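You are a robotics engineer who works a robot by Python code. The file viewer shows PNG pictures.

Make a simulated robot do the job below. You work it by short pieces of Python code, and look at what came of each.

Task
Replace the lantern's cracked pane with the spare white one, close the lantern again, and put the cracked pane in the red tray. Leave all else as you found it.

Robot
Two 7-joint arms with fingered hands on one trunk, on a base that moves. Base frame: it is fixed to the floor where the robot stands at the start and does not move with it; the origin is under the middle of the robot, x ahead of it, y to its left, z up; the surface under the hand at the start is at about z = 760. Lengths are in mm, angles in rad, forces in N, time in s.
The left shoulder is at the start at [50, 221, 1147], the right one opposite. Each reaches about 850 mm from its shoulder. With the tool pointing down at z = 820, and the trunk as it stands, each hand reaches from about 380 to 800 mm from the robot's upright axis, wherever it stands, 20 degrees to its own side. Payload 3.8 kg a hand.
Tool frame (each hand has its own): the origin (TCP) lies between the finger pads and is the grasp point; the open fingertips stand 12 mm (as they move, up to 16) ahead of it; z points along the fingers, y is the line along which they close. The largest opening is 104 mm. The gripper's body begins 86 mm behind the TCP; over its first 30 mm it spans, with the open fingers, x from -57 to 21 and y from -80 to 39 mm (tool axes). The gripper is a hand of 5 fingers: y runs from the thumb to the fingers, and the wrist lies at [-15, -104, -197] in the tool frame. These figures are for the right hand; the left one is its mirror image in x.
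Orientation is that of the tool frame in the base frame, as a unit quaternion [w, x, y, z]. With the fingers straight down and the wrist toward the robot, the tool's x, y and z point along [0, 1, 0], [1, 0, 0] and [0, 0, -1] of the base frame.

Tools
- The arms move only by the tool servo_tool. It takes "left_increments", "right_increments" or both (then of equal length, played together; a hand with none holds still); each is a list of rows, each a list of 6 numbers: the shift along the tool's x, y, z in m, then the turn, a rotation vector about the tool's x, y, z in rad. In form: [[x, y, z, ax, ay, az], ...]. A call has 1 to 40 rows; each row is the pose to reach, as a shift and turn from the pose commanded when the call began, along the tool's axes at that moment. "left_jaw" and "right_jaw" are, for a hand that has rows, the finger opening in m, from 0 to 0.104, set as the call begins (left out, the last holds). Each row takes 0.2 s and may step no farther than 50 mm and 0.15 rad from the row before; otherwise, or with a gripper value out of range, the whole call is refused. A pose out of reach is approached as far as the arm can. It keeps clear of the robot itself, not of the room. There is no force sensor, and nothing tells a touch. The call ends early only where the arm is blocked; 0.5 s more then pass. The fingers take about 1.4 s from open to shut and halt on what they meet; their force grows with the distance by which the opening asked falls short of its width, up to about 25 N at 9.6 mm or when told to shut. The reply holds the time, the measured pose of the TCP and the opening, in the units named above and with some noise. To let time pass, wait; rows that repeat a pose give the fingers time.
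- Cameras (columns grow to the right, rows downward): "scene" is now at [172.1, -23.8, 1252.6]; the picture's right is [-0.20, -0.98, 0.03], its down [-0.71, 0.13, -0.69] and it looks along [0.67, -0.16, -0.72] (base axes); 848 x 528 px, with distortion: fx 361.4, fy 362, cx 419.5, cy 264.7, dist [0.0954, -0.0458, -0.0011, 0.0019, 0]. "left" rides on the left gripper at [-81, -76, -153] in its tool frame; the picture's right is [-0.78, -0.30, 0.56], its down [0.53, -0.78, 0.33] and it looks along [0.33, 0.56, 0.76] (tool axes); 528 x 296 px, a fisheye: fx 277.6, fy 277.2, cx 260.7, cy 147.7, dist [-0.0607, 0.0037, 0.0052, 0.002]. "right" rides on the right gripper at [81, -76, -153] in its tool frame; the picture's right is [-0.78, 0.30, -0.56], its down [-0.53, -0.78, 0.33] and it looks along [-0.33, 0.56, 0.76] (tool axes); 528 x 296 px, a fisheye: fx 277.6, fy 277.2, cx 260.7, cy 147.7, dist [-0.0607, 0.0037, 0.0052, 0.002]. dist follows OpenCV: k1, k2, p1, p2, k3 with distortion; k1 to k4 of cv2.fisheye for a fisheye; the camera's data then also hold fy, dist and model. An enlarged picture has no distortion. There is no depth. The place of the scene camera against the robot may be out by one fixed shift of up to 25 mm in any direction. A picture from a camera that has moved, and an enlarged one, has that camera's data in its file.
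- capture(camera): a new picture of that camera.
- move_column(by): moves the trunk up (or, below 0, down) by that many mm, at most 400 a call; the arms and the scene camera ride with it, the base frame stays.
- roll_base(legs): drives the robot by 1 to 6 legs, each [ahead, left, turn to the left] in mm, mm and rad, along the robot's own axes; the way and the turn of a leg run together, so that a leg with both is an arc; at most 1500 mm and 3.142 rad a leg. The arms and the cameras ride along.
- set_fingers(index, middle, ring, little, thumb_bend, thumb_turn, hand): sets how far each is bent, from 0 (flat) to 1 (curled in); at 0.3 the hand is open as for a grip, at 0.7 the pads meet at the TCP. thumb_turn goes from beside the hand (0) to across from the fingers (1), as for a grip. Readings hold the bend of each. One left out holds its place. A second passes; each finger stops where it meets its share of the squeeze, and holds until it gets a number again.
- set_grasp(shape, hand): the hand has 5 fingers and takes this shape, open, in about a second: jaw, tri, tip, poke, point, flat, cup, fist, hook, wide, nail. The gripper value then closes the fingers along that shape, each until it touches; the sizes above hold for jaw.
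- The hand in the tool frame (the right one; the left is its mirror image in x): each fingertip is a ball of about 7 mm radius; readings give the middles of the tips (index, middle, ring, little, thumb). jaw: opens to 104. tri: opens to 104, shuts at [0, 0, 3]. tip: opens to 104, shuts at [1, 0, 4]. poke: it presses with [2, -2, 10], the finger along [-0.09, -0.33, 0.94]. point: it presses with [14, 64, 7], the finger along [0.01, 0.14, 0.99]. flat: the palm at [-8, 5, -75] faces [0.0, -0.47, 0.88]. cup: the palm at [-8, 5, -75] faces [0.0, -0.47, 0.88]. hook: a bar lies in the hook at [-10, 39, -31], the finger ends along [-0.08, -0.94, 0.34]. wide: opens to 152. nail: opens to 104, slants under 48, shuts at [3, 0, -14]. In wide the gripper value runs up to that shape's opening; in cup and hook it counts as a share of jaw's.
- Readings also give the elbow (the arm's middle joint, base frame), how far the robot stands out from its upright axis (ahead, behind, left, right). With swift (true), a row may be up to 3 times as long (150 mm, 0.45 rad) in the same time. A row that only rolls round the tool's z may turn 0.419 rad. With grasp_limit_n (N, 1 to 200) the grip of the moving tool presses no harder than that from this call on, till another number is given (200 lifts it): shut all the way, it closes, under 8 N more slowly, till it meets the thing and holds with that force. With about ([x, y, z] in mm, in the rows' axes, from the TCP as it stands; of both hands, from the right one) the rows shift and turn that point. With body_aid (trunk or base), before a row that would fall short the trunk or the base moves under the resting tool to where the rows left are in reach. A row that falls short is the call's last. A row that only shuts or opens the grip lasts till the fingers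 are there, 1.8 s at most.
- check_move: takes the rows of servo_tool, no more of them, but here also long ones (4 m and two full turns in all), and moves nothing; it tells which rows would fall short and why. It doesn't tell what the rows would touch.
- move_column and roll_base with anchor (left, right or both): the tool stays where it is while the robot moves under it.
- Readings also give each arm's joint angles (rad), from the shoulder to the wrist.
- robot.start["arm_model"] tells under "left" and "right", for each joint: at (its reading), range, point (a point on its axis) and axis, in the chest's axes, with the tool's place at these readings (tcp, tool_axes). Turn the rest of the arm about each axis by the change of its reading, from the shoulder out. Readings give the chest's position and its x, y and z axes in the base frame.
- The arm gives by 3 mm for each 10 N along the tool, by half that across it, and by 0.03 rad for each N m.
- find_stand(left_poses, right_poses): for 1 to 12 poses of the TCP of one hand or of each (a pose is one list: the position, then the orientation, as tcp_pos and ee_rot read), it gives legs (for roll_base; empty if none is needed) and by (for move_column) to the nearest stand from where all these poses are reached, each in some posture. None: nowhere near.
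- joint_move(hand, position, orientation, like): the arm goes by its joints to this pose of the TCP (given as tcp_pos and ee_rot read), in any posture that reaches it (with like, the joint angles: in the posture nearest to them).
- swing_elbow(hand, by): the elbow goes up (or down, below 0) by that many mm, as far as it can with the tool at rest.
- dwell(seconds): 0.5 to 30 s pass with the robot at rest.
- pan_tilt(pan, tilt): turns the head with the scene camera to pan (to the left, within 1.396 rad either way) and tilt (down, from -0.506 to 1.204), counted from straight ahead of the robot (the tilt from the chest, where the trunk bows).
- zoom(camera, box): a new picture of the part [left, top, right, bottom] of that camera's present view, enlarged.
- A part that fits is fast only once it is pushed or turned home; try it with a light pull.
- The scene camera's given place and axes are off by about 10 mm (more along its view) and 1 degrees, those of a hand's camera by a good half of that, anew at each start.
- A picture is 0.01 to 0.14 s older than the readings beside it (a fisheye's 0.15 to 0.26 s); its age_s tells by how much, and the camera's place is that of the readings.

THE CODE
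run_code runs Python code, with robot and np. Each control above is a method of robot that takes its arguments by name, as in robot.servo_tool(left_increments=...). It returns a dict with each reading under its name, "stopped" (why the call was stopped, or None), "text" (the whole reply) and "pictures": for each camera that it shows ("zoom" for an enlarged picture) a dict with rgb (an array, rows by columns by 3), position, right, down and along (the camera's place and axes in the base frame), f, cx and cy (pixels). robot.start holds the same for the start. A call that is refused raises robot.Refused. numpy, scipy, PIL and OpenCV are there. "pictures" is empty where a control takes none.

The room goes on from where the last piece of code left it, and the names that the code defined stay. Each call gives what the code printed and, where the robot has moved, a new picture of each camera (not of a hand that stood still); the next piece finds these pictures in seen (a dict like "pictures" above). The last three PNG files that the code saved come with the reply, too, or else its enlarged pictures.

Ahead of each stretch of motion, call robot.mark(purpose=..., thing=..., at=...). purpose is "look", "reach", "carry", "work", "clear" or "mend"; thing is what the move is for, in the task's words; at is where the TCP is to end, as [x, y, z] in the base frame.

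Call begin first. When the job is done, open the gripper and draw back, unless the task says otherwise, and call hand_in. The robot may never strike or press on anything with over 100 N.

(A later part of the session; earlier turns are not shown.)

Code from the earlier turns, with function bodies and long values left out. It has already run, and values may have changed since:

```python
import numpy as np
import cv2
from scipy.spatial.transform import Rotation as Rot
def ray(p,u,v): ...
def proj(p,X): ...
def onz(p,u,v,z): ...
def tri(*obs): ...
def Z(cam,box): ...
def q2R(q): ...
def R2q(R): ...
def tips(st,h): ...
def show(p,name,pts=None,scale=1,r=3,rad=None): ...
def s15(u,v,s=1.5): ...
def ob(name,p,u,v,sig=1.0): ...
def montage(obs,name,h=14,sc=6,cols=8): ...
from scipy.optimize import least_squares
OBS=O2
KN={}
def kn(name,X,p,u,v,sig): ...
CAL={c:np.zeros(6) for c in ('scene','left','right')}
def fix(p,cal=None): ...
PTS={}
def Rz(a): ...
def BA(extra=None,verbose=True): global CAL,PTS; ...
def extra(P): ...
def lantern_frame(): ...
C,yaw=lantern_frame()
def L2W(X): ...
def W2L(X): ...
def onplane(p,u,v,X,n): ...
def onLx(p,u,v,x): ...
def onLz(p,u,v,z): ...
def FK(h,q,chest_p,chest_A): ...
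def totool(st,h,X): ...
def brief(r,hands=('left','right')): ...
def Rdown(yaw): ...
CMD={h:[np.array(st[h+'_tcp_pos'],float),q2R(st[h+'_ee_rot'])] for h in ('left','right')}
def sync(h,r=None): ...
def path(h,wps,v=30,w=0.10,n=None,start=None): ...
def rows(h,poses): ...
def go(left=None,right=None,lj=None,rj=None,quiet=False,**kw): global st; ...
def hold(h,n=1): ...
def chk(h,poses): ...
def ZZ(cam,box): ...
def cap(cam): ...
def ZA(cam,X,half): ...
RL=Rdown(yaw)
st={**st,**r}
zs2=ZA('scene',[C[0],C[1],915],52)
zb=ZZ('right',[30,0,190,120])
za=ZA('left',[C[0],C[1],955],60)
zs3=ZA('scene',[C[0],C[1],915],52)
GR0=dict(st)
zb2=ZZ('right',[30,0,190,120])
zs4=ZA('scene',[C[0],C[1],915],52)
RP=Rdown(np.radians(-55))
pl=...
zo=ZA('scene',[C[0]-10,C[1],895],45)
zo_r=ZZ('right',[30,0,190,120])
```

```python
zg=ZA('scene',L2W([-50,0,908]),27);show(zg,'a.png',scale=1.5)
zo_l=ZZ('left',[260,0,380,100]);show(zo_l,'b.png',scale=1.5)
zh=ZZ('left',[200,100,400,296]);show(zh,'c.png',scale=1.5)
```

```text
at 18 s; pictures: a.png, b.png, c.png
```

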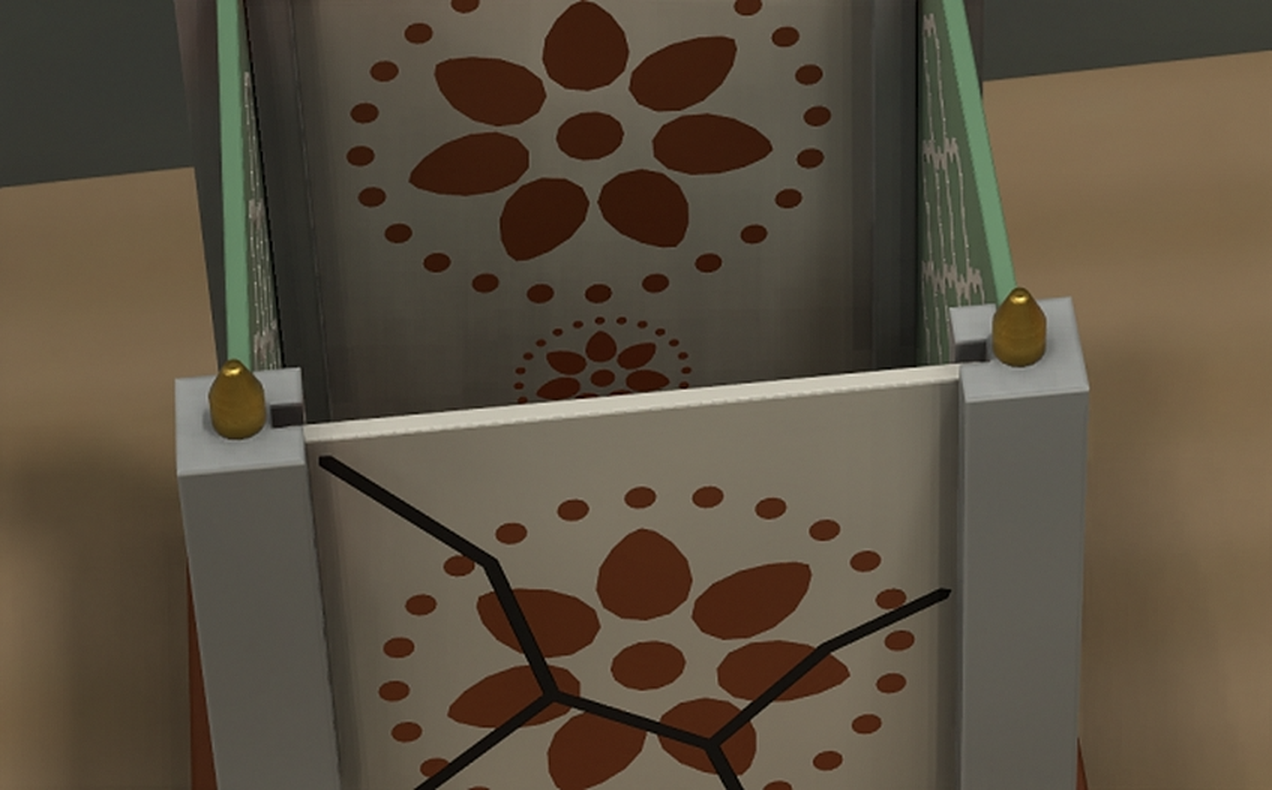

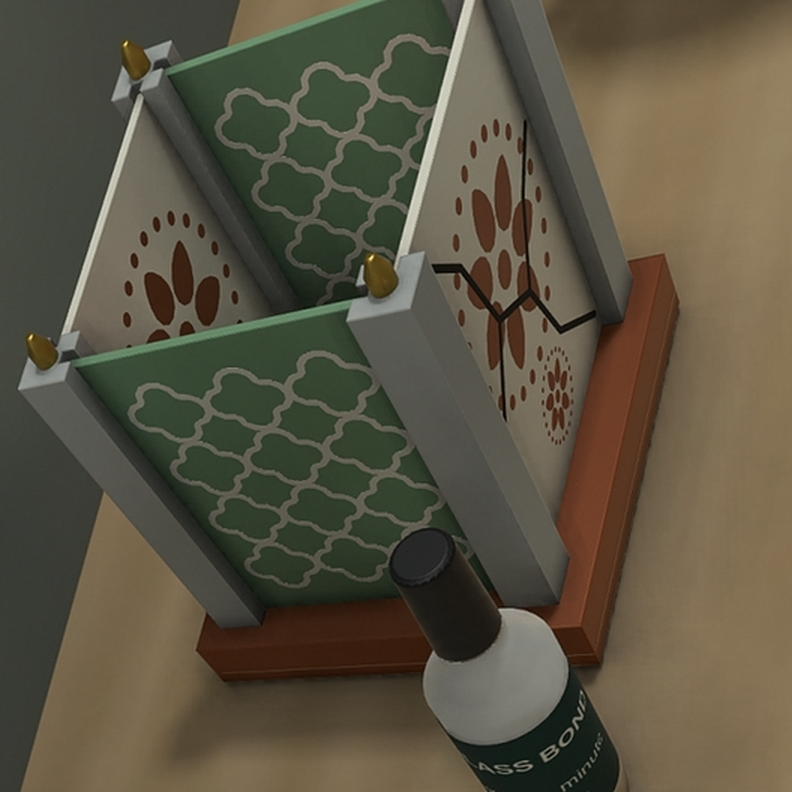

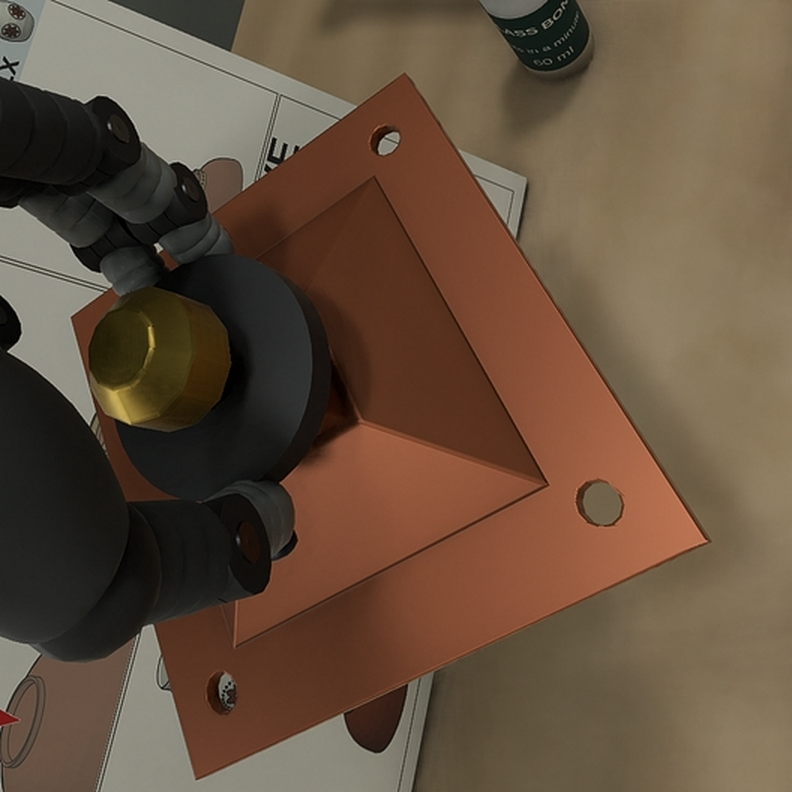

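```python
N0=len(OBS)
def ob15(n,p,u,v,sig=1.0,s=1.5): ob(n,p,*s15(u,v,s),sig)
for n,u,v in (('pFL_bl',175,380),('pFL_fr',304,466),('pFL_fl',178,475),('pFR_br',1071,297),('pFR_fr',1088,390),('pFR_fl',963,402),('pinFL',233,364),('pinFR',1020,292)): ob15(n,zg,u,v,2)
for n,u,v in (('pFL_fl',412,309),('pFL_fr',425,251),('pFL_bl',347,317),('pinFL',370,258),('pinBL',31,338),('pinBR',127,44),('bFL',586,627),('bFR',666,254),('bot',423,557)): ob15(n,zo_l,u,v,1.5)
for n,u,v in (('pFL_fl',86,216),('pFL_fr',153,267),('pFR_fl',458,491),('pFR_fr',505,525),('pFR_br',545,502),('pinFL',134,198),('pinFR',502,476),('pinBR',701,349),('pinBL',454,125),('bFL',187,510),('bFR',500,715)): ob15(n,zo_r,u,v,1.5)
for n,u,v in (('pinBR',547,83),('pinBL',264,104),('bot',87,439)): ob(n,zo,u,v,1.5)
for n,u,v in (('rBL',258,168),('rBR',567,144),('rFR',614,371),('rFL',261,404)): ob(n,zs2,u,v,1.5)
montage(OBS[N0:],'a.png')
```

```text
at 18 s; pictures: a.png
```

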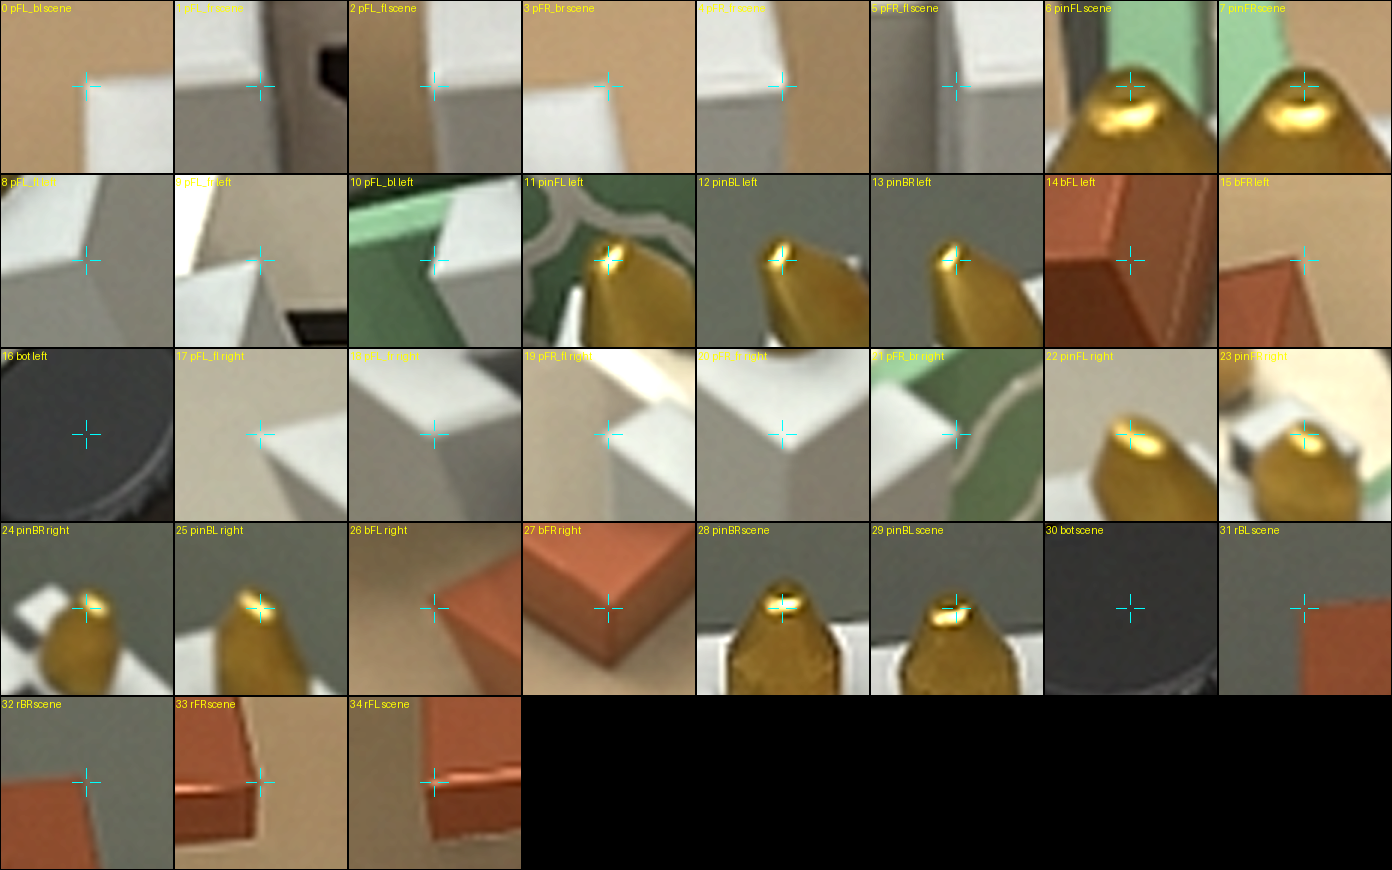

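```python
adj={0:(0,-.8),2:(-.6,0),4:(.3,1),5:(.8,0),8:(-1,-.3),9:(-.5,0),10:(-1,2.5),11:(0,-1.2),12:(0,-1),13:(-1.3,-.5),14:(-3.3,-.5),15:(-1.3,-.5),18:(-1.3,0),20:(1,2.5),22:(-1,-1),24:(.5,-1),25:(-1,-1),26:(1,0),27:(0,-.7),28:(0,-2),29:(-1,-.7),31:(-.8,-.5),32:(-.3,-.7),33:(-1,1),34:(-1.3,-.7)}
for i,a in adj.items():
    o=OBS[N0+i];OBS[N0+i]=(o[0],o[1],o[2]+a[0],o[3]+a[1],o[4])
BA(extra)
C,yaw=lantern_frame();print(C,np.degrees(yaw))
for k in sorted(PTS):
    if k[0] in 'pb': print(k,W2L(PTS[k]))
zt_=np.mean([PTS[k][2] for k in PTS if k.startswith('pF')]);print(zt_)
print('grooveL',[onLz(zg,*s15(u,v),zt_) for u,v in ((272,403),(302,401),(272,428),(303,426))])
print('grooveR',[onLz(zg,*s15(u,v),zt_) for u,v in ((955,341),(986,338),(958,364),(988,361))])
print('pane top',[onLx(zg,*s15(u,v),x) for u,v,x in ((305,426,-48.5),(306,442,-51.5),(958,365,-48.5),(960,379,-51.5))])
```

```text
scene [5.56 7.1  0.17] [0.18 0.42 0.07]
left [ 3.87 -7.4  -3.76] [-0.33 -0.55 -0.26]
right [-4.68 -2.76  2.58] [ 0.37 -0.2  -0.52]
bFL [569.07 -18.42 778.78]
bFR [ 558.16 -150.35  778.85]
bot [573.44  25.97 885.63]
c2a [583.   106.47 766.42]
c2b [774.62  88.17 757.28]
c2c [649.03 103.07 881.17]
pFL_bl [591.63 -28.16 908.57]
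pFL_fl [575.47 -26.79 908.45]
pFL_fr [573.89 -42.72 908.42]
pFR_br [ 582.64 -144.42  908.02]
pFR_fl [ 568.19 -126.98  907.49]
pFR_fr [ 566.46 -143.01  907.69]
pinBL [682.93 -43.44 919.11]
pinBR [ 674.22 -143.56  919.45]
pinFL [582.41 -35.24 919.28]
pinFR [ 574.72 -135.69  919.08]
rBL [698.61 -30.52 914.13]
rBR [ 688.36 -158.98  914.02]
rFL [570.09 -20.34 913.99]
rFR [ 559.85 -148.76  913.84]
spL [447.32 107.03 885.93]
spR [440.55  16.06 885.77]
[('tl0', 'scene', [1.7, -1.2]), ('bFR', 'left', [-1.6, 1.2])]
[629.23 -89.65 914.  ] -4.537945088992141
bFL [-65.61  66.25 778.78]
bFR [-66.04 -66.13 778.85]
bot [-64.76 110.84 885.63]
pFL_bl [-42.34  58.33 908.57]
pFL_fl [-58.57  58.41 908.45]
pFL_fr [-58.88  42.4  908.42]
pFR_br [-42.11 -58.28 908.02]
pFR_fl [-57.89 -42.04 907.49]
pFR_fr [-58.34 -58.15 907.69]
pinBL [ 49.88  50.31 919.11]
pinBR [ 49.12 -50.18 919.45]
pinFL [-50.98  50.54 919.28]
pinFR [-50.7  -50.2  919.08]
908.107366561369
grooveL [array([-47.71,  46.11, 908.11]), array([-47.84,  42.28, 908.11]), array([-51.96,  46.23, 908.11]), array([-52.11,  42.3 , 908.11])]
grooveR [array([-47.89, -42.15, 908.11]), array([-47.87, -46.22, 908.11]), array([-51.91, -42.03, 908.11]), array([-51.87, -45.95, 908.11])]
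pane top [array([-48.5 ,  42.21, 904.08]), array([-51.5 ,  42.16, 904.37]), array([-48.5 , -42.49, 904.15]), array([-51.5 , -42.36, 904.76])]
at 18 s; pictures: none, as the robot has not moved
```

```python
RR=Rdown(yaw);G=L2W([-50,0,0]);print(G)
robot.mark(purpose='reach',thing="cracked pane",at=[G[0],G[1],894])
r=robot.set_grasp(shape='tri',hand='right');st={**st,**r}
pr=path('right',[([562,-160,978],Rdown(yaw*.7)),([G[0],G[1],932],RR)],v=30)
print(chk('right',pr))
r=go(right=pr,rj=40)
def lant_pts():
    return np.array([PTS[k] for k in PTS if k.startswith('pF') or k.startswith('pin')])
zq=ZA('right',L2W([-50,0,905]),95);show(fix(zq),'a.png',np.r_[tips(st,'right'),lant_pts()],scale=2)
zq_s=ZA('scene',L2W([-50,0,915]),35);show(fix(zq_s),'b.png',np.r_[tips(st,'right'),lant_pts()])
zq_l=ZZ('left',[280,0,360,60]);show(fix(zq_l),'c.png',np.r_[tips(st,'right'),lant_pts()],scale=1.5)
```

```text
[579.38 -85.7    0.  ]
every row is in reach
right fingertips at the last pose, as now bent (base frame): [[639.0, -82.0, 928.0], [638.0, -100.0, 927.0], [571.0, -111.0, 984.0], [568.0, -121.0, 988.0], [522.0, -81.0, 929.0]]
right err [ 1.72 -0.    0.4 ] rot err deg [ 0.17  0.16 -0.24]
t 21.6 stopped None
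right [581.1, -85.7, 932.4] [-0.002, 0.736, 0.677, 0.0] w 40.9 elbow [197.6, -266.9, 1078.3] q [0.62, 0.204, -0.637, 1.422, 0.103, -1.297, 0.686]
   tips [[9.1, 27.0, 4.2], [-8.5, 27.2, 4.1], [-23.2, -7.1, -55.1], [-37.6, -9.0, -62.1], [0.0, -28.5, 3.1]] bend [0.55, 0.54, 0.95, 0.96, 0.54, 1.0]
at 22 s; pictures: scene, right, a.png, b.png, c.png
```

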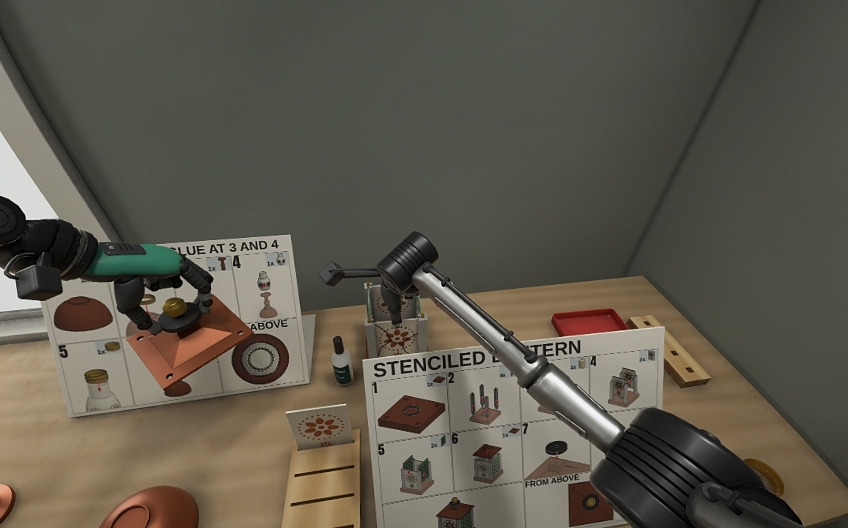

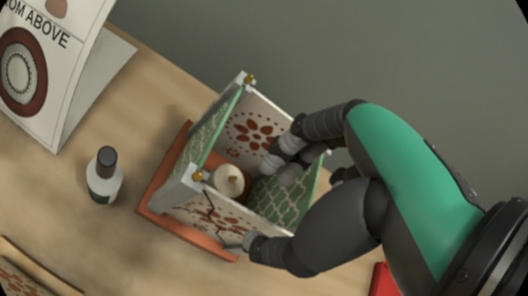

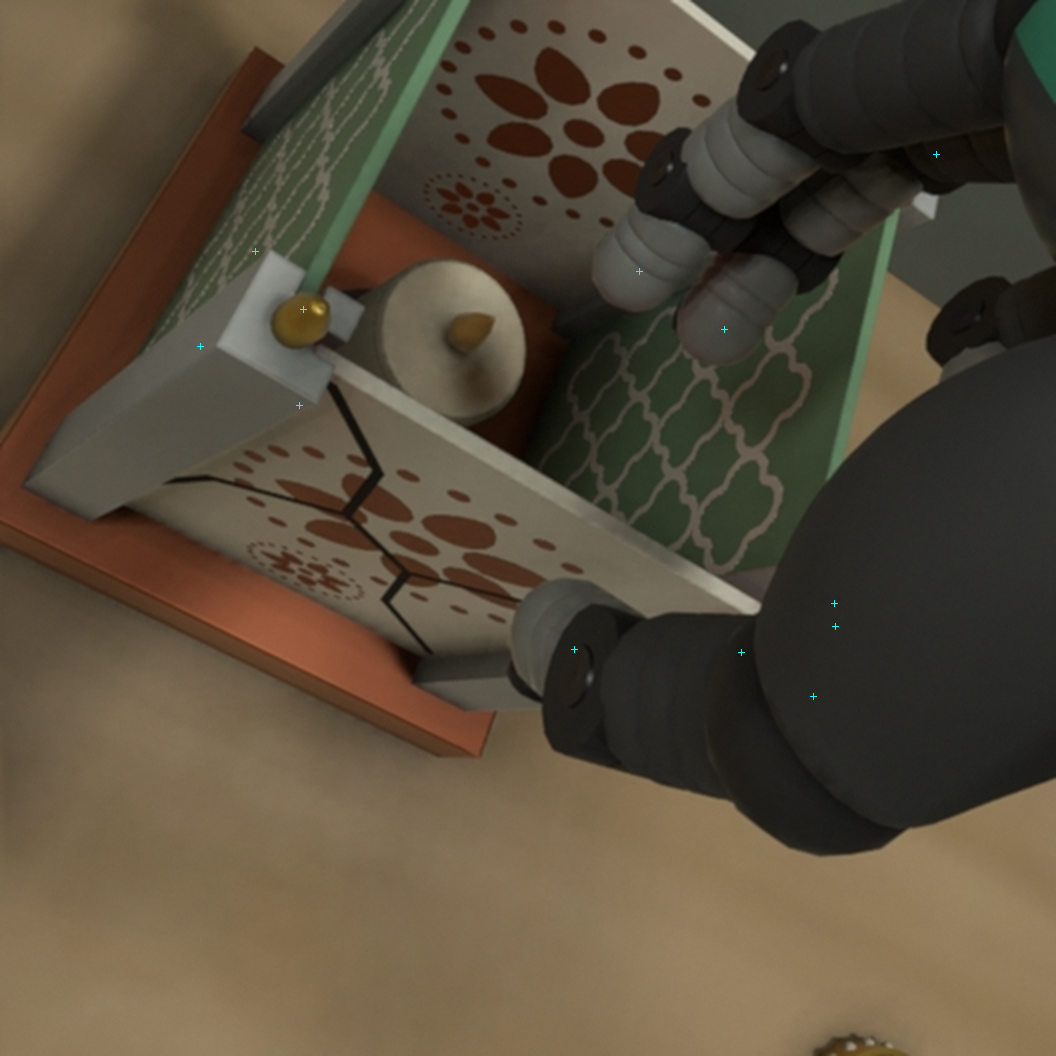

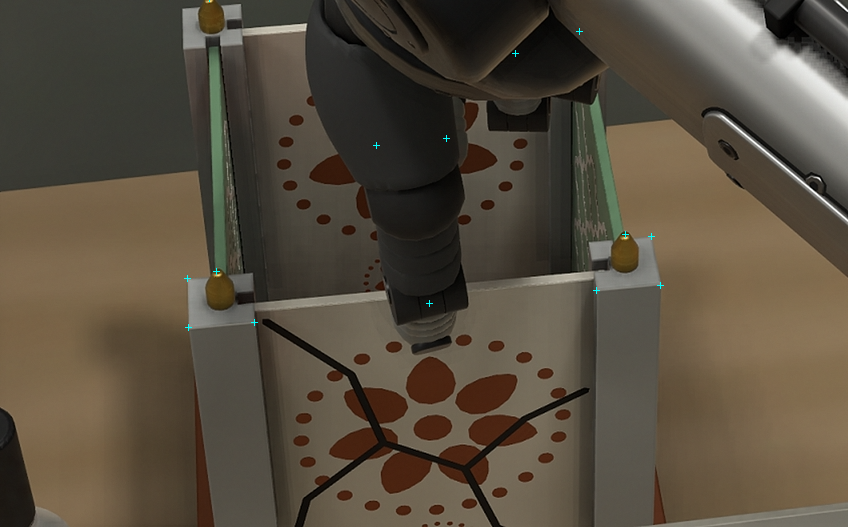

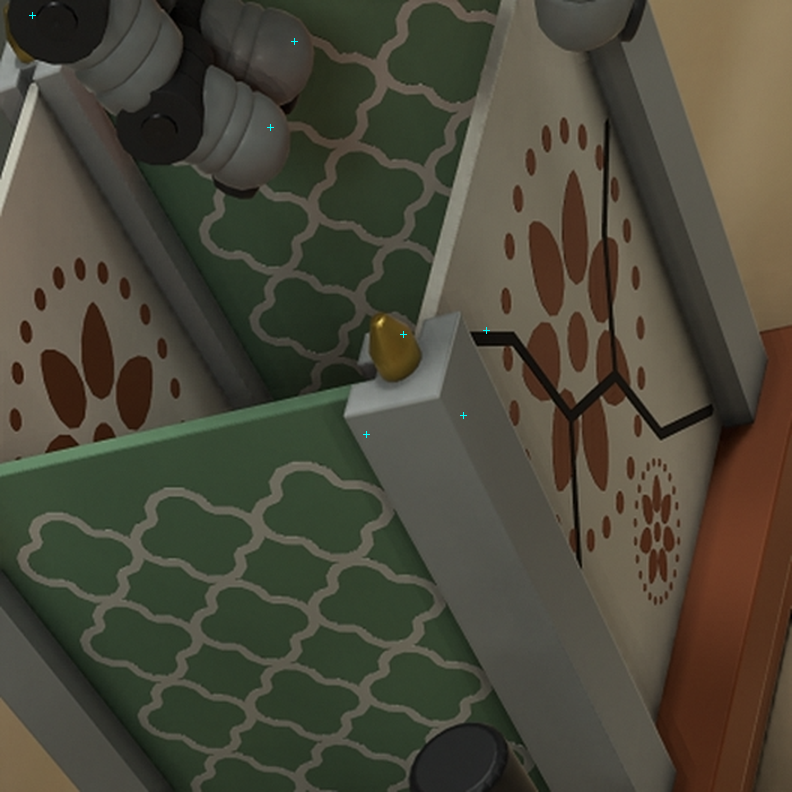

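```python
np.set_printoptions(precision=4,suppress=True)
for p in (zo_l,zh,zq_l): print(p['position'],p['along'],p['right'],p['age_s'])
for i in range(3):
    p=ZZ('left',[260,0,380,100]);print(p['position'],p['along'],p['right'],p['age_s'])
    print(cv2.phaseCorrelate(cv2.cvtColor(zo_l['rgb'],cv2.COLOR_RGB2GRAY).astype(np.float32),cv2.cvtColor(p['rgb'],cv2.COLOR_RGB2GRAY).astype(np.float32)))
np.set_printoptions(precision=2,suppress=True)
show(fix(p),'a.png',lant_pts(),scale=1.5);show(fix(zo_l),'b.png',lant_pts(),scale=1.5)
brief(st);print(st['chest position'],st['chest axes'],GR0['chest position'],GR0['chest axes'],st['robot x, y, heading'])
```

```text
[ 445.8  246.5 1169. ] [ 0.5914 -0.2628 -0.7624] [-0.8064 -0.2029 -0.5555] 0.239
[ 445.8  246.5 1169. ] [ 0.5914 -0.2628 -0.7624] [-0.8064 -0.2029 -0.5555] 0.239
[ 448.2  245.2 1169.4] [ 0.5913 -0.2611 -0.763 ] [-0.8064 -0.2046 -0.5549] 0.243
[ 448.2  245.2 1169.4] [ 0.5913 -0.2611 -0.763 ] [-0.8064 -0.2046 -0.5549] 0.243
((-4.310803947050999, -6.9088878328674355), 0.6683086663705331)
[ 448.2  245.2 1169.4] [ 0.5913 -0.2611 -0.763 ] [-0.8064 -0.2046 -0.5549] 0.243
((-4.319115148358492, -6.919311729590163), 0.6695509086682145)
[ 448.2  245.2 1169.4] [ 0.5913 -0.2611 -0.763 ] [-0.8064 -0.2046 -0.5549] 0.243
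((-4.32024066897003, -6.914315759081887), 0.6690318782895354)
t 21.6 stopped None
left [557.7, 230.8, 1016.0] [0.0, 0.953, 0.302, -0.001] w 40.3 elbow [197.9, 436.6, 1222.6] q [1.114, 0.909, -1.134, 1.4, 1.646, -1.026, -0.634]
   tips [[-8.5, 28.3, 3.9], [9.1, 27.4, 2.8], [24.9, -3.6, -64.6], [37.4, -6.2, -71.1], [0.1, -31.8, 3.5]] bend [0.54, 0.55, 1.0, 1.0, 0.55, 1.0]
right [581.1, -85.7, 932.4] [-0.002, 0.736, 0.677, 0.0] w 40.9 elbow [197.6, -266.9, 1078.3] q [0.62, 0.204, -0.637, 1.422, 0.103, -1.297, 0.686]
   tips [[9.1, 27.0, 4.2], [-8.5, 27.2, 4.1], [-23.2, -7.1, -55.1], [-37.6, -9.0, -62.1], [0.0, -28.5, 3.1]] bend [0.55, 0.54, 0.95, 0.96, 0.54, 1.0]
[-23.8, -1.1, 1305.0] [[0.9998, 0.0, -0.0195], [0.0, 1.0, -0.0001], [0.0195, 0.0001, 0.9998]] [-24.1, -0.6, 1304.7] [[0.9998, 0.0, -0.0194], [0.0, 1.0, 0.0001], [0.0194, -0.0001, 0.9998]] [1.3, 1.1, -0.002]
at 22 s; pictures: a.png, b.png
```

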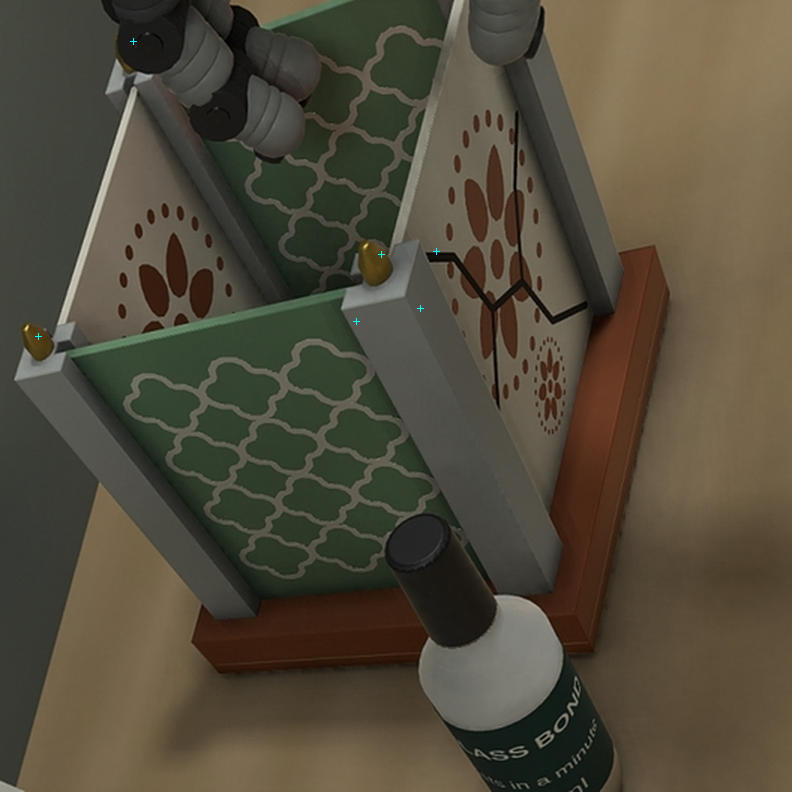

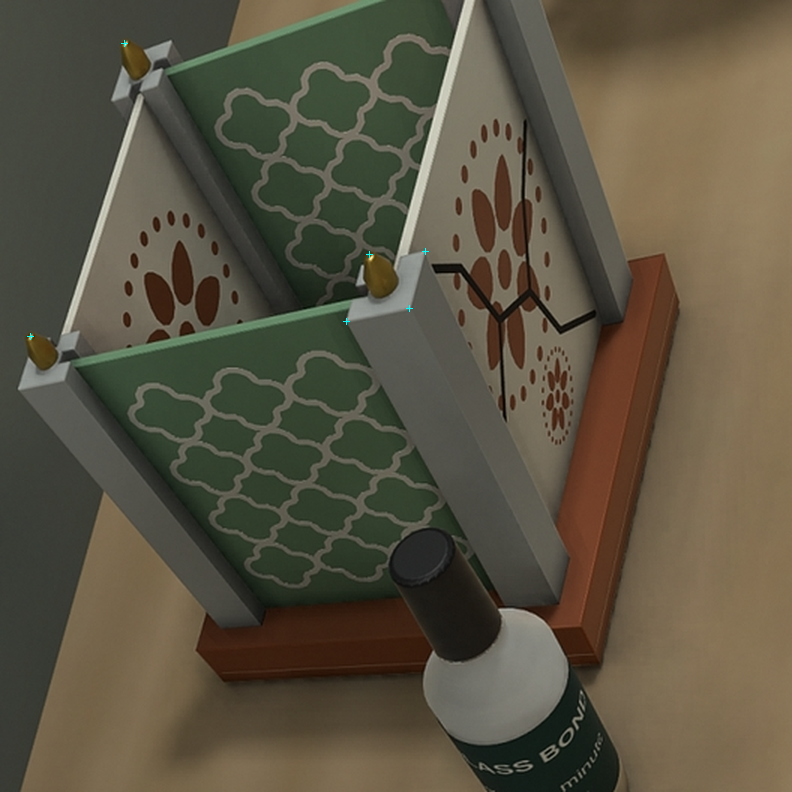

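```python
def settle(t=0.5):
    global st
    r=robot.dwell(seconds=t);st={**st,**r};return r
r=settle();brief(r)
zq=ZA('right',L2W([-50,0,905]),110);show(fix(zq),'a.png',np.r_[tips(st,'right'),lant_pts()],scale=2)
zq_l=ZZ('left',[260,0,380,100]);show(fix(zq_l),'b.png',np.r_[tips(st,'right'),lant_pts()],scale=1.5)
zh2=ZZ('left',[200,100,400,296])
print(cv2.phaseCorrelate(cv2.cvtColor(zh['rgb'][150:400,100:350],cv2.COLOR_RGB2GRAY).astype(np.float32),cv2.cvtColor(zh2['rgb'][150:400,100:350],cv2.COLOR_RGB2GRAY).astype(np.float32)))
print(zq['position'],zq_l['position'])
```

```text
t 22.1 stopped None
left [557.7, 230.7, 1015.9] [0.0, 0.953, 0.302, -0.001] w 40.3 elbow [200.4, 435.7, 1222.8] q [1.114, 0.909, -1.134, 1.4, 1.646, -1.026, -0.634]
   tips [[-8.5, 28.3, 3.9], [9.1, 27.4, 2.8], [24.9, -3.6, -64.6], [37.4, -6.2, -71.1], [0.1, -31.8, 3.5]] bend [0.54, 0.55, 1.0, 1.0, 0.55, 1.0]
right [581.1, -85.9, 932.4] [-0.002, 0.736, 0.677, 0.0] w 40.9 elbow [197.6, -266.9, 1078.3] q [0.62, 0.204, -0.635, 1.422, 0.103, -1.297, 0.686]
   tips [[9.1, 27.0, 4.2], [-8.5, 27.2, 4.1], [-23.2, -7.1, -55.1], [-37.6, -9.0, -62.1], [0.0, -28.5, 3.1]] bend [0.55, 0.54, 0.95, 0.96, 0.54, 1.0]
((-2.415309449741656, 0.8675052948599813), 0.6767707521972657)
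[ 511.8    0.8 1083.1] [ 448.2  245.1 1169.3]
at 22 s; pictures: scene, a.png, b.png
```

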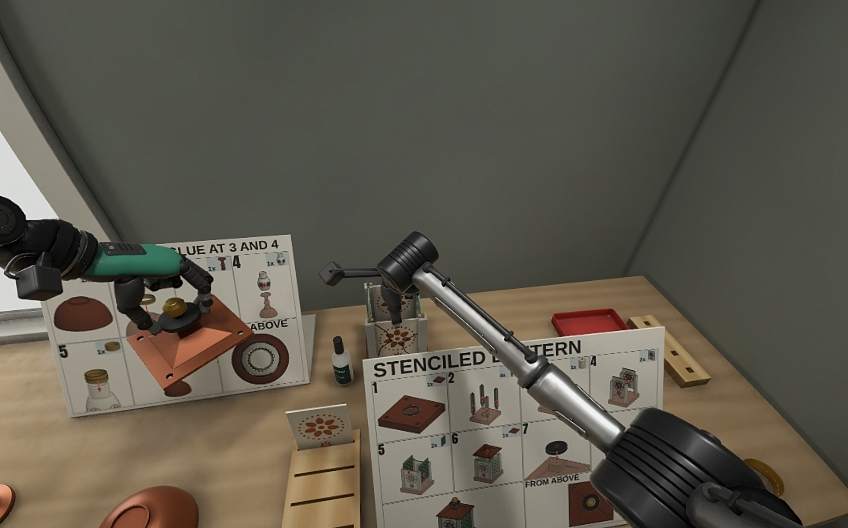

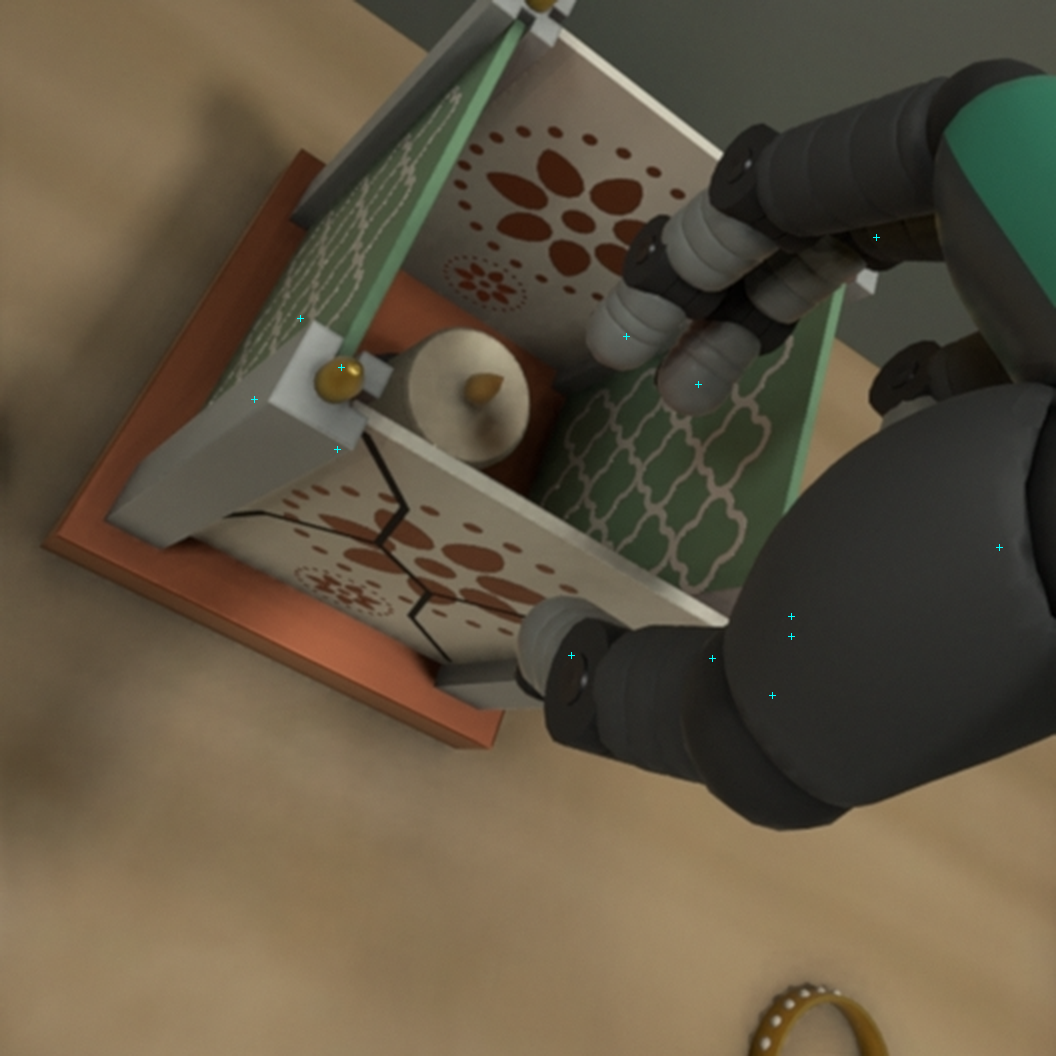

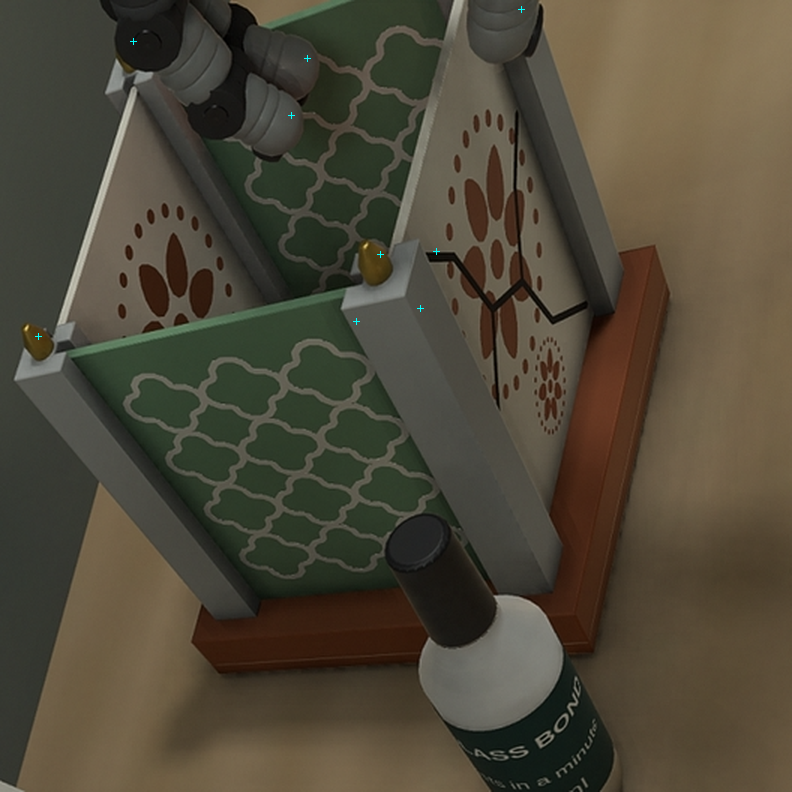

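```python
OBS=[o for o in OBS if o[1] is not zo_l]
N0=len(OBS)
for n,u,v in (('pFL_fl',269,398),('pFL_bl',314,320),('pFL_fr',351,450),('pinFL',357,369),('bFL',54,535),('bBL',303,149),('bFR',492,748),('qFL_fl',106,520),('qFL_fr',164,549),('qFR_fl',434,683),('qBL_fl',291,219)): ob15(n,zq,u,v,1.0,2)
for n,u,v in (('pFL_fl',404,296),('pFL_fr',418,238),('pFL_bl',342,308),('pinFL',366,243),('pinBL',27,327),('bFL',575,615),('bFR',655,245),('bBL',192,640),('bot',418,543),('qFL_fl',553,592),('qFR_fl',617,313),('pBL_bl',14,379)): ob15(n,zq_l,u,v,1.0,1.5)
montage(OBS[N0:],'a.png')
```

```text
at 22 s; pictures: a.png
```

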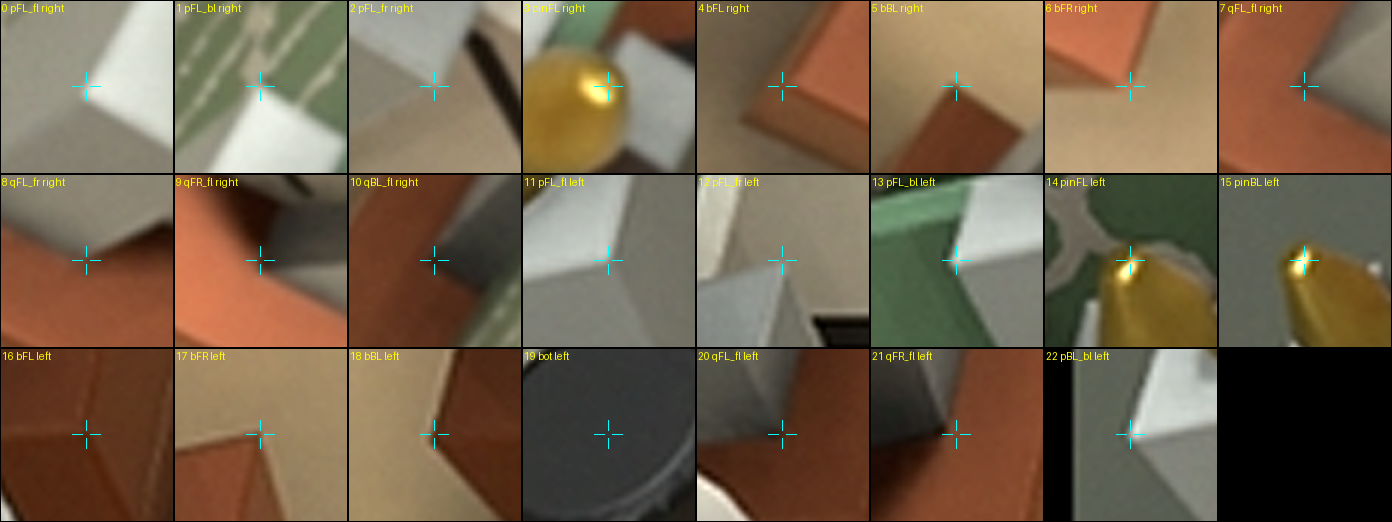

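```python
adj={0:(-.5,1),2:(1.3,-.3),4:(-1.5,0),5:(-.5,.5),7:(-.5,.3),9:(.5,.7),11:(.3,.5),12:(0,.5),13:(-.7,1),16:(-.7,-2),18:(-.5,.5),20:(0,0),21:(-1,-.5)}
for i,a in adj.items():
    o=OBS[N0+i];OBS[N0+i]=(o[0],o[1],o[2]+a[0],o[3]+a[1],o[4])
# rigid lantern model
def lmodel(m):
    cx,cy,yw,zt,zb,hb,hp,hr,s,hs=m
    P={}
    for nm,sx,sy in (('FL',-1,1),('FR',-1,-1),('BL',1,1),('BR',1,-1)):
        P['pin'+nm]=[sx*s,sy*s,zt+hp];P['b'+nm]=[sx*hb,sy*hb,zb];P['r'+nm]=[sx*hr,sy*hr,zt+5]
        for k,ax,ay in (('fl',-1,1),('fr',-1,-1),('bl',1,1),('br',1,-1)):
            P['p'+nm+'_'+k]=[sx*s+ax*hs,sy*s+ay*hs,zt];P['q'+nm+'_'+k]=[sx*s+ax*hs,sy*s+ay*hs,zb]
    R=Rz(yw)
    return {k:R@np.array(v)+[cx,cy,0] for k,v in P.items()}
LM=np.array([C[0],C[1],yaw,909,780,66,11,64,50,8.])
def pert(p,d):
    q=dict(p);Rm=np.array([p['right'],p['down'],p['along']]).T
    q['position']=p['position']+Rm@d[:3];q['right'],q['down'],q['along']=(Rm@Rot.from_rotvec(d[3:]).as_matrix()).T
    return q
def BA2():
    global CAL,LM,C,yaw
    lm=lmodel(LM)
    names=sorted({o[0] for o in OBS if o[0] not in KN and o[0] not in lm})
    key=lambda p:(p['cam'],)+tuple(np.round(p['position'],1))
    shots=sorted({key(o[1]) for o in OBS});si={k:i for i,k in enumerate(shots)}
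    cams=['scene','left','right'];ns=len(shots)
    x0=np.r_[np.concatenate([CAL[c] for c in cams]),LM,np.zeros(6*ns),np.ravel([PTS[n] if n in PTS else tri(*[(fix(o[1]),o[2],o[3]) for o in OBS if o[0]==n])[0] for n in names])]
    groups={}
    for i,o in enumerate(OBS): groups.setdefault(id(o[1]),[]).append(i)
    def unpack(x):
        cal={c:x[6*i:6*i+6] for i,c in enumerate(cams)};m=x[18:28];D=x[28:28+6*ns].reshape(-1,6)
        P={n:x[28+6*ns+3*i:31+6*ns+3*i] for i,n in enumerate(names)};P.update(KN);P.update(lmodel(m))
        return cal,m,D,P
    def res(x):
        cal,m,D,P=unpack(x);r=np.zeros((len(OBS),2))
        for g in groups.values():
            p=OBS[g[0]][1];q=pert(fix(p,cal),D[si[key(p)]])
            r[g]=(proj(q,[P[OBS[i][0]] for i in g])-[OBS[i][2:4] for i in g])/np.array([OBS[i][4] for i in g])[:,None]
        r=list(r.ravel())
        for c in cams: r+=list(cal[c][:3]/(14 if c=='scene' else 5))+list(cal[c][3:]/(0.014 if c=='scene' else 0.008))
        r+=list((D/[.6,.6,.6,.0015,.0015,.0015]).ravel())
        r+=[(P['spL'][2]-P['spR'][2])/.5,(m[8]-50)/.5]
        return np.array(r)
    xs=np.r_[[1,1,1,.002,.002,.002]*3,[1,1,.01,1,1,1,1,1,1,1],[1,1,1,.002,.002,.002]*ns,np.ones(3*len(names))]
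    s=least_squares(res,x0,loss='soft_l1',f_scale=2,x_scale=xs)
    CAL,LM,D,P=unpack(s.x);PTS.update({n:P[n] for n in P if n not in KN})
    C=np.r_[LM[:2],LM[3]+5];yaw=LM[2]
    for c in cams: print(c,CAL[c][:3],np.degrees(CAL[c][3:]))
    print('LM',LM,np.degrees(yaw))
    for k,d in zip(shots,D): print(k[0],np.array(k[1:]),d[:3],np.degrees(d[3:]))
    for n in names: print(n,PTS[n])
    r=res(s.x)
    print([(OBS[i][0],OBS[i][1]['cam'],np.round(r[2*i:2*i+2],1).tolist()) for i in range(len(OBS)) if np.hypot(*r[2*i:2*i+2])>1.8])
    return {k:d for k,d in zip(shots,D)}
D=BA2()
def lant_pts(): return np.array([PTS[k] for k in ('pFL_fl','pFL_fr','pFL_bl','pFL_br','pFR_fl','pFR_fr','pFR_bl','pFR_br','pinFL','pinFR','pinBL','pinBR','bFL','bFR')])
print(totool(st,'right',L2W([[-50,0,905],[-50,42,905],[-50,-42,905]])))
print('pane top edge seen',[onLz(zq,*s15(u,v,2),LM[3]-4) for u,v in ((362,402),(358,414),(725,617),(700,623))])
```

```text
scene [3.18 4.11 1.19] [-0.01  0.76  0.2 ]
left [ 3.52 -7.42 -3.82] [-0.18 -0.11  0.01]
right [-4.49 -2.62  2.27] [ 0.22 -0.31 -0.27]
LM [627.22 -90.97  -0.08 911.41 783.95  65.57  10.25  63.92  49.91   7.98] -4.864534811191471
left [ 448.2  245.1 1169.3] [ 0.2   0.17 -0.07] [-0.04  0.01  0.03]
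left [ 484.4    8.3 1159.5] [-0.15 -0.26  0.02] [ 0.03 -0.02 -0.03]
right [ 440.1 -226.1 1128.4] [-0.01  0.   -0.11] [ 0.01 -0.01 -0.03]
right [ 440.1 -225.7 1128.3] [-0.08 -0.25  0.1 ] [ 0.02 -0.01  0.01]
right [ 511.8    0.8 1083.1] [0.04 0.21 0.05] [-0.02  0.01  0.01]
scene [ 123.1  -23.8 1424.2] [ 0.02  0.03 -0.06] [ 0.   -0.   -0.02]
scene [ 123.2  -23.5 1425.3] [-0.04 -0.04  0.08] [ 0.01 -0.    0.  ]
scene [ 172.1  -23.8 1252.6] [ 0.03  0.02 -0.02] [-0.01  0.02  0.02]
bot [572.25  24.03 888.75]
c2a [582.16 103.6  769.53]
c2b [772.05  84.21 759.92]
c2c [647.75 100.05 883.46]
spL [448.   105.35 888.67]
spR [440.67  15.2  888.62]
[('bFL', 'right', [3.2, -0.4])]
[[ -1.21  -3.54  27.41]
 [ 40.79  -3.48  27.52]
 [-43.21  -3.6   27.29]]
pane top edge seen [array([-48.16,  43.41, 907.41]), array([-50.39,  43.09, 907.41]), array([-48.23, -41.16, 907.41]), array([-51.89, -35.79, 907.41])]
at 22 s; pictures: none, as the robot has not moved
```

```python
RR=Rdown(yaw);G=L2W([-50,0,0]);print(G)
robot.mark(purpose='reach',thing="cracked pane",at=[G[0],G[1],897])
r=go(right=path('right',[([G[0],G[1],897],RR)],v=12),rj=20)
print(W2L(st['right_tcp_pos']))
print(FK('right',st['right_joint angles'],st['chest position'],st['chest axes'])[2])
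```

```text
[577.4  -86.73   0.  ]
right err [ 0.2   0.03 -1.6 ] rot err deg [ 0.09  0.24 -0.08]
t 23.8 stopped None
right [577.6, -86.7, 895.4] [-0.002, 0.737, 0.676, -0.001] w 19.5 elbow [192.5, -267.5, 1074.3] q [0.595, 0.209, -0.67, 1.36, 0.087, -1.211, 0.726]
   tips [[8.7, 16.9, 4.4], [-9.6, 16.3, 4.0], [-24.9, -7.3, -55.0], [-35.5, -8.2, -62.6], [-1.1, -18.1, 3.3]] bend [0.62, 0.62, 0.95, 0.96, 0.62, 1.0]
[-49.8    0.05 895.4 ]
[array([  15.9 , -152.9 , 1304.86]), array([  15.9 , -221.9 , 1304.87]), array([  62.51, -240.16, 1233.04]), array([ 192.88, -264.63, 1074.71]), array([ 290.22, -216.64, 1063.62]), array([ 473.74,  -93.81, 1094.87]), array([ 506.69,  -96.64, 1050.9 ])]
at 24 s; pictures: scene, right
```

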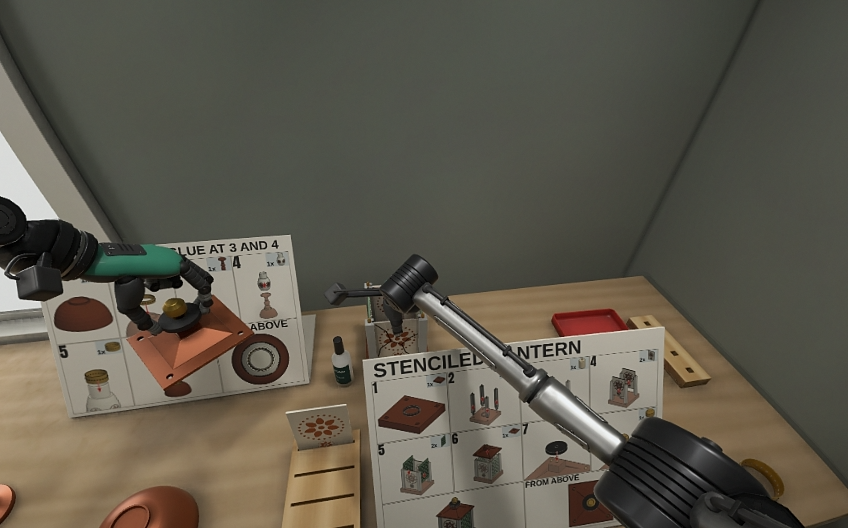

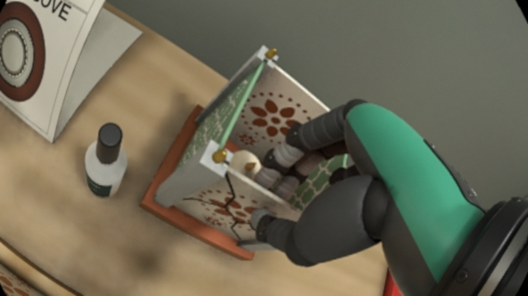

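```python
r=go(right=hold('right',2),rj=0,grasp_limit_n=14)
PG=dict(st)
ref_r=ZZ('right',[120,60,330,280]);ref_l=ZZ('left',[260,0,380,100])
show(fix(ref_r),'a.png',np.r_[tips(st,'right'),lant_pts()],scale=1.6)
robot.mark(purpose='work',thing="draw the cracked pane out of its grooves",at=[G[0],G[1],1050])
r=go(right=path('right',[([G[0],G[1],917],RR)],n=5))
p=ZZ('left',[260,0,380,100]);show(fix(p),'b.png',np.r_[tips(st,'right'),lant_pts()],scale=1.5)
p=ZZ('right',[120,60,330,280]);show(fix(p),'c.png',np.r_[tips(st,'right'),lant_pts()],scale=1.6)
```

```text
right err [ 0.2   0.13 -1.7 ] rot err deg [ 0.09  0.24 -0.08]
t 25.3 stopped None
right [577.6, -86.6, 895.3] [-0.002, 0.737, 0.676, -0.001] w 0.0 elbow [192.5, -267.5, 1074.3] q [0.595, 0.209, -0.67, 1.36, 0.087, -1.211, 0.726]
   tips [[8.7, 3.9, 4.1], [-7.7, 5.5, 4.5], [-25.8, -6.8, -60.1], [-35.5, -6.5, -66.0], [0.0, -8.6, 3.1]] bend [0.7, 0.71, 0.98, 0.99, 0.7, 1.0]
right err [ 1.2   0.83 -1.4 ] rot err deg [ 0.09  0.24 -0.08]
t 26.7 stopped None
right [578.6, -85.9, 915.6] [-0.002, 0.737, 0.676, -0.001] w 0.0 elbow [196.1, -269.4, 1078.6] q [0.618, 0.227, -0.679, 1.403, 0.113, -1.262, 0.731]
   tips [[8.7, 3.9, 4.1], [-7.5, 4.1, 4.1], [-24.8, -4.4, -65.8], [-37.8, -5.1, -71.2], [0.3, -9.7, 3.3]] bend [0.7, 0.71, 1.0, 1.0, 0.7, 1.0]
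at 27 s; pictures: scene, right, a.png, b.png, c.png
```

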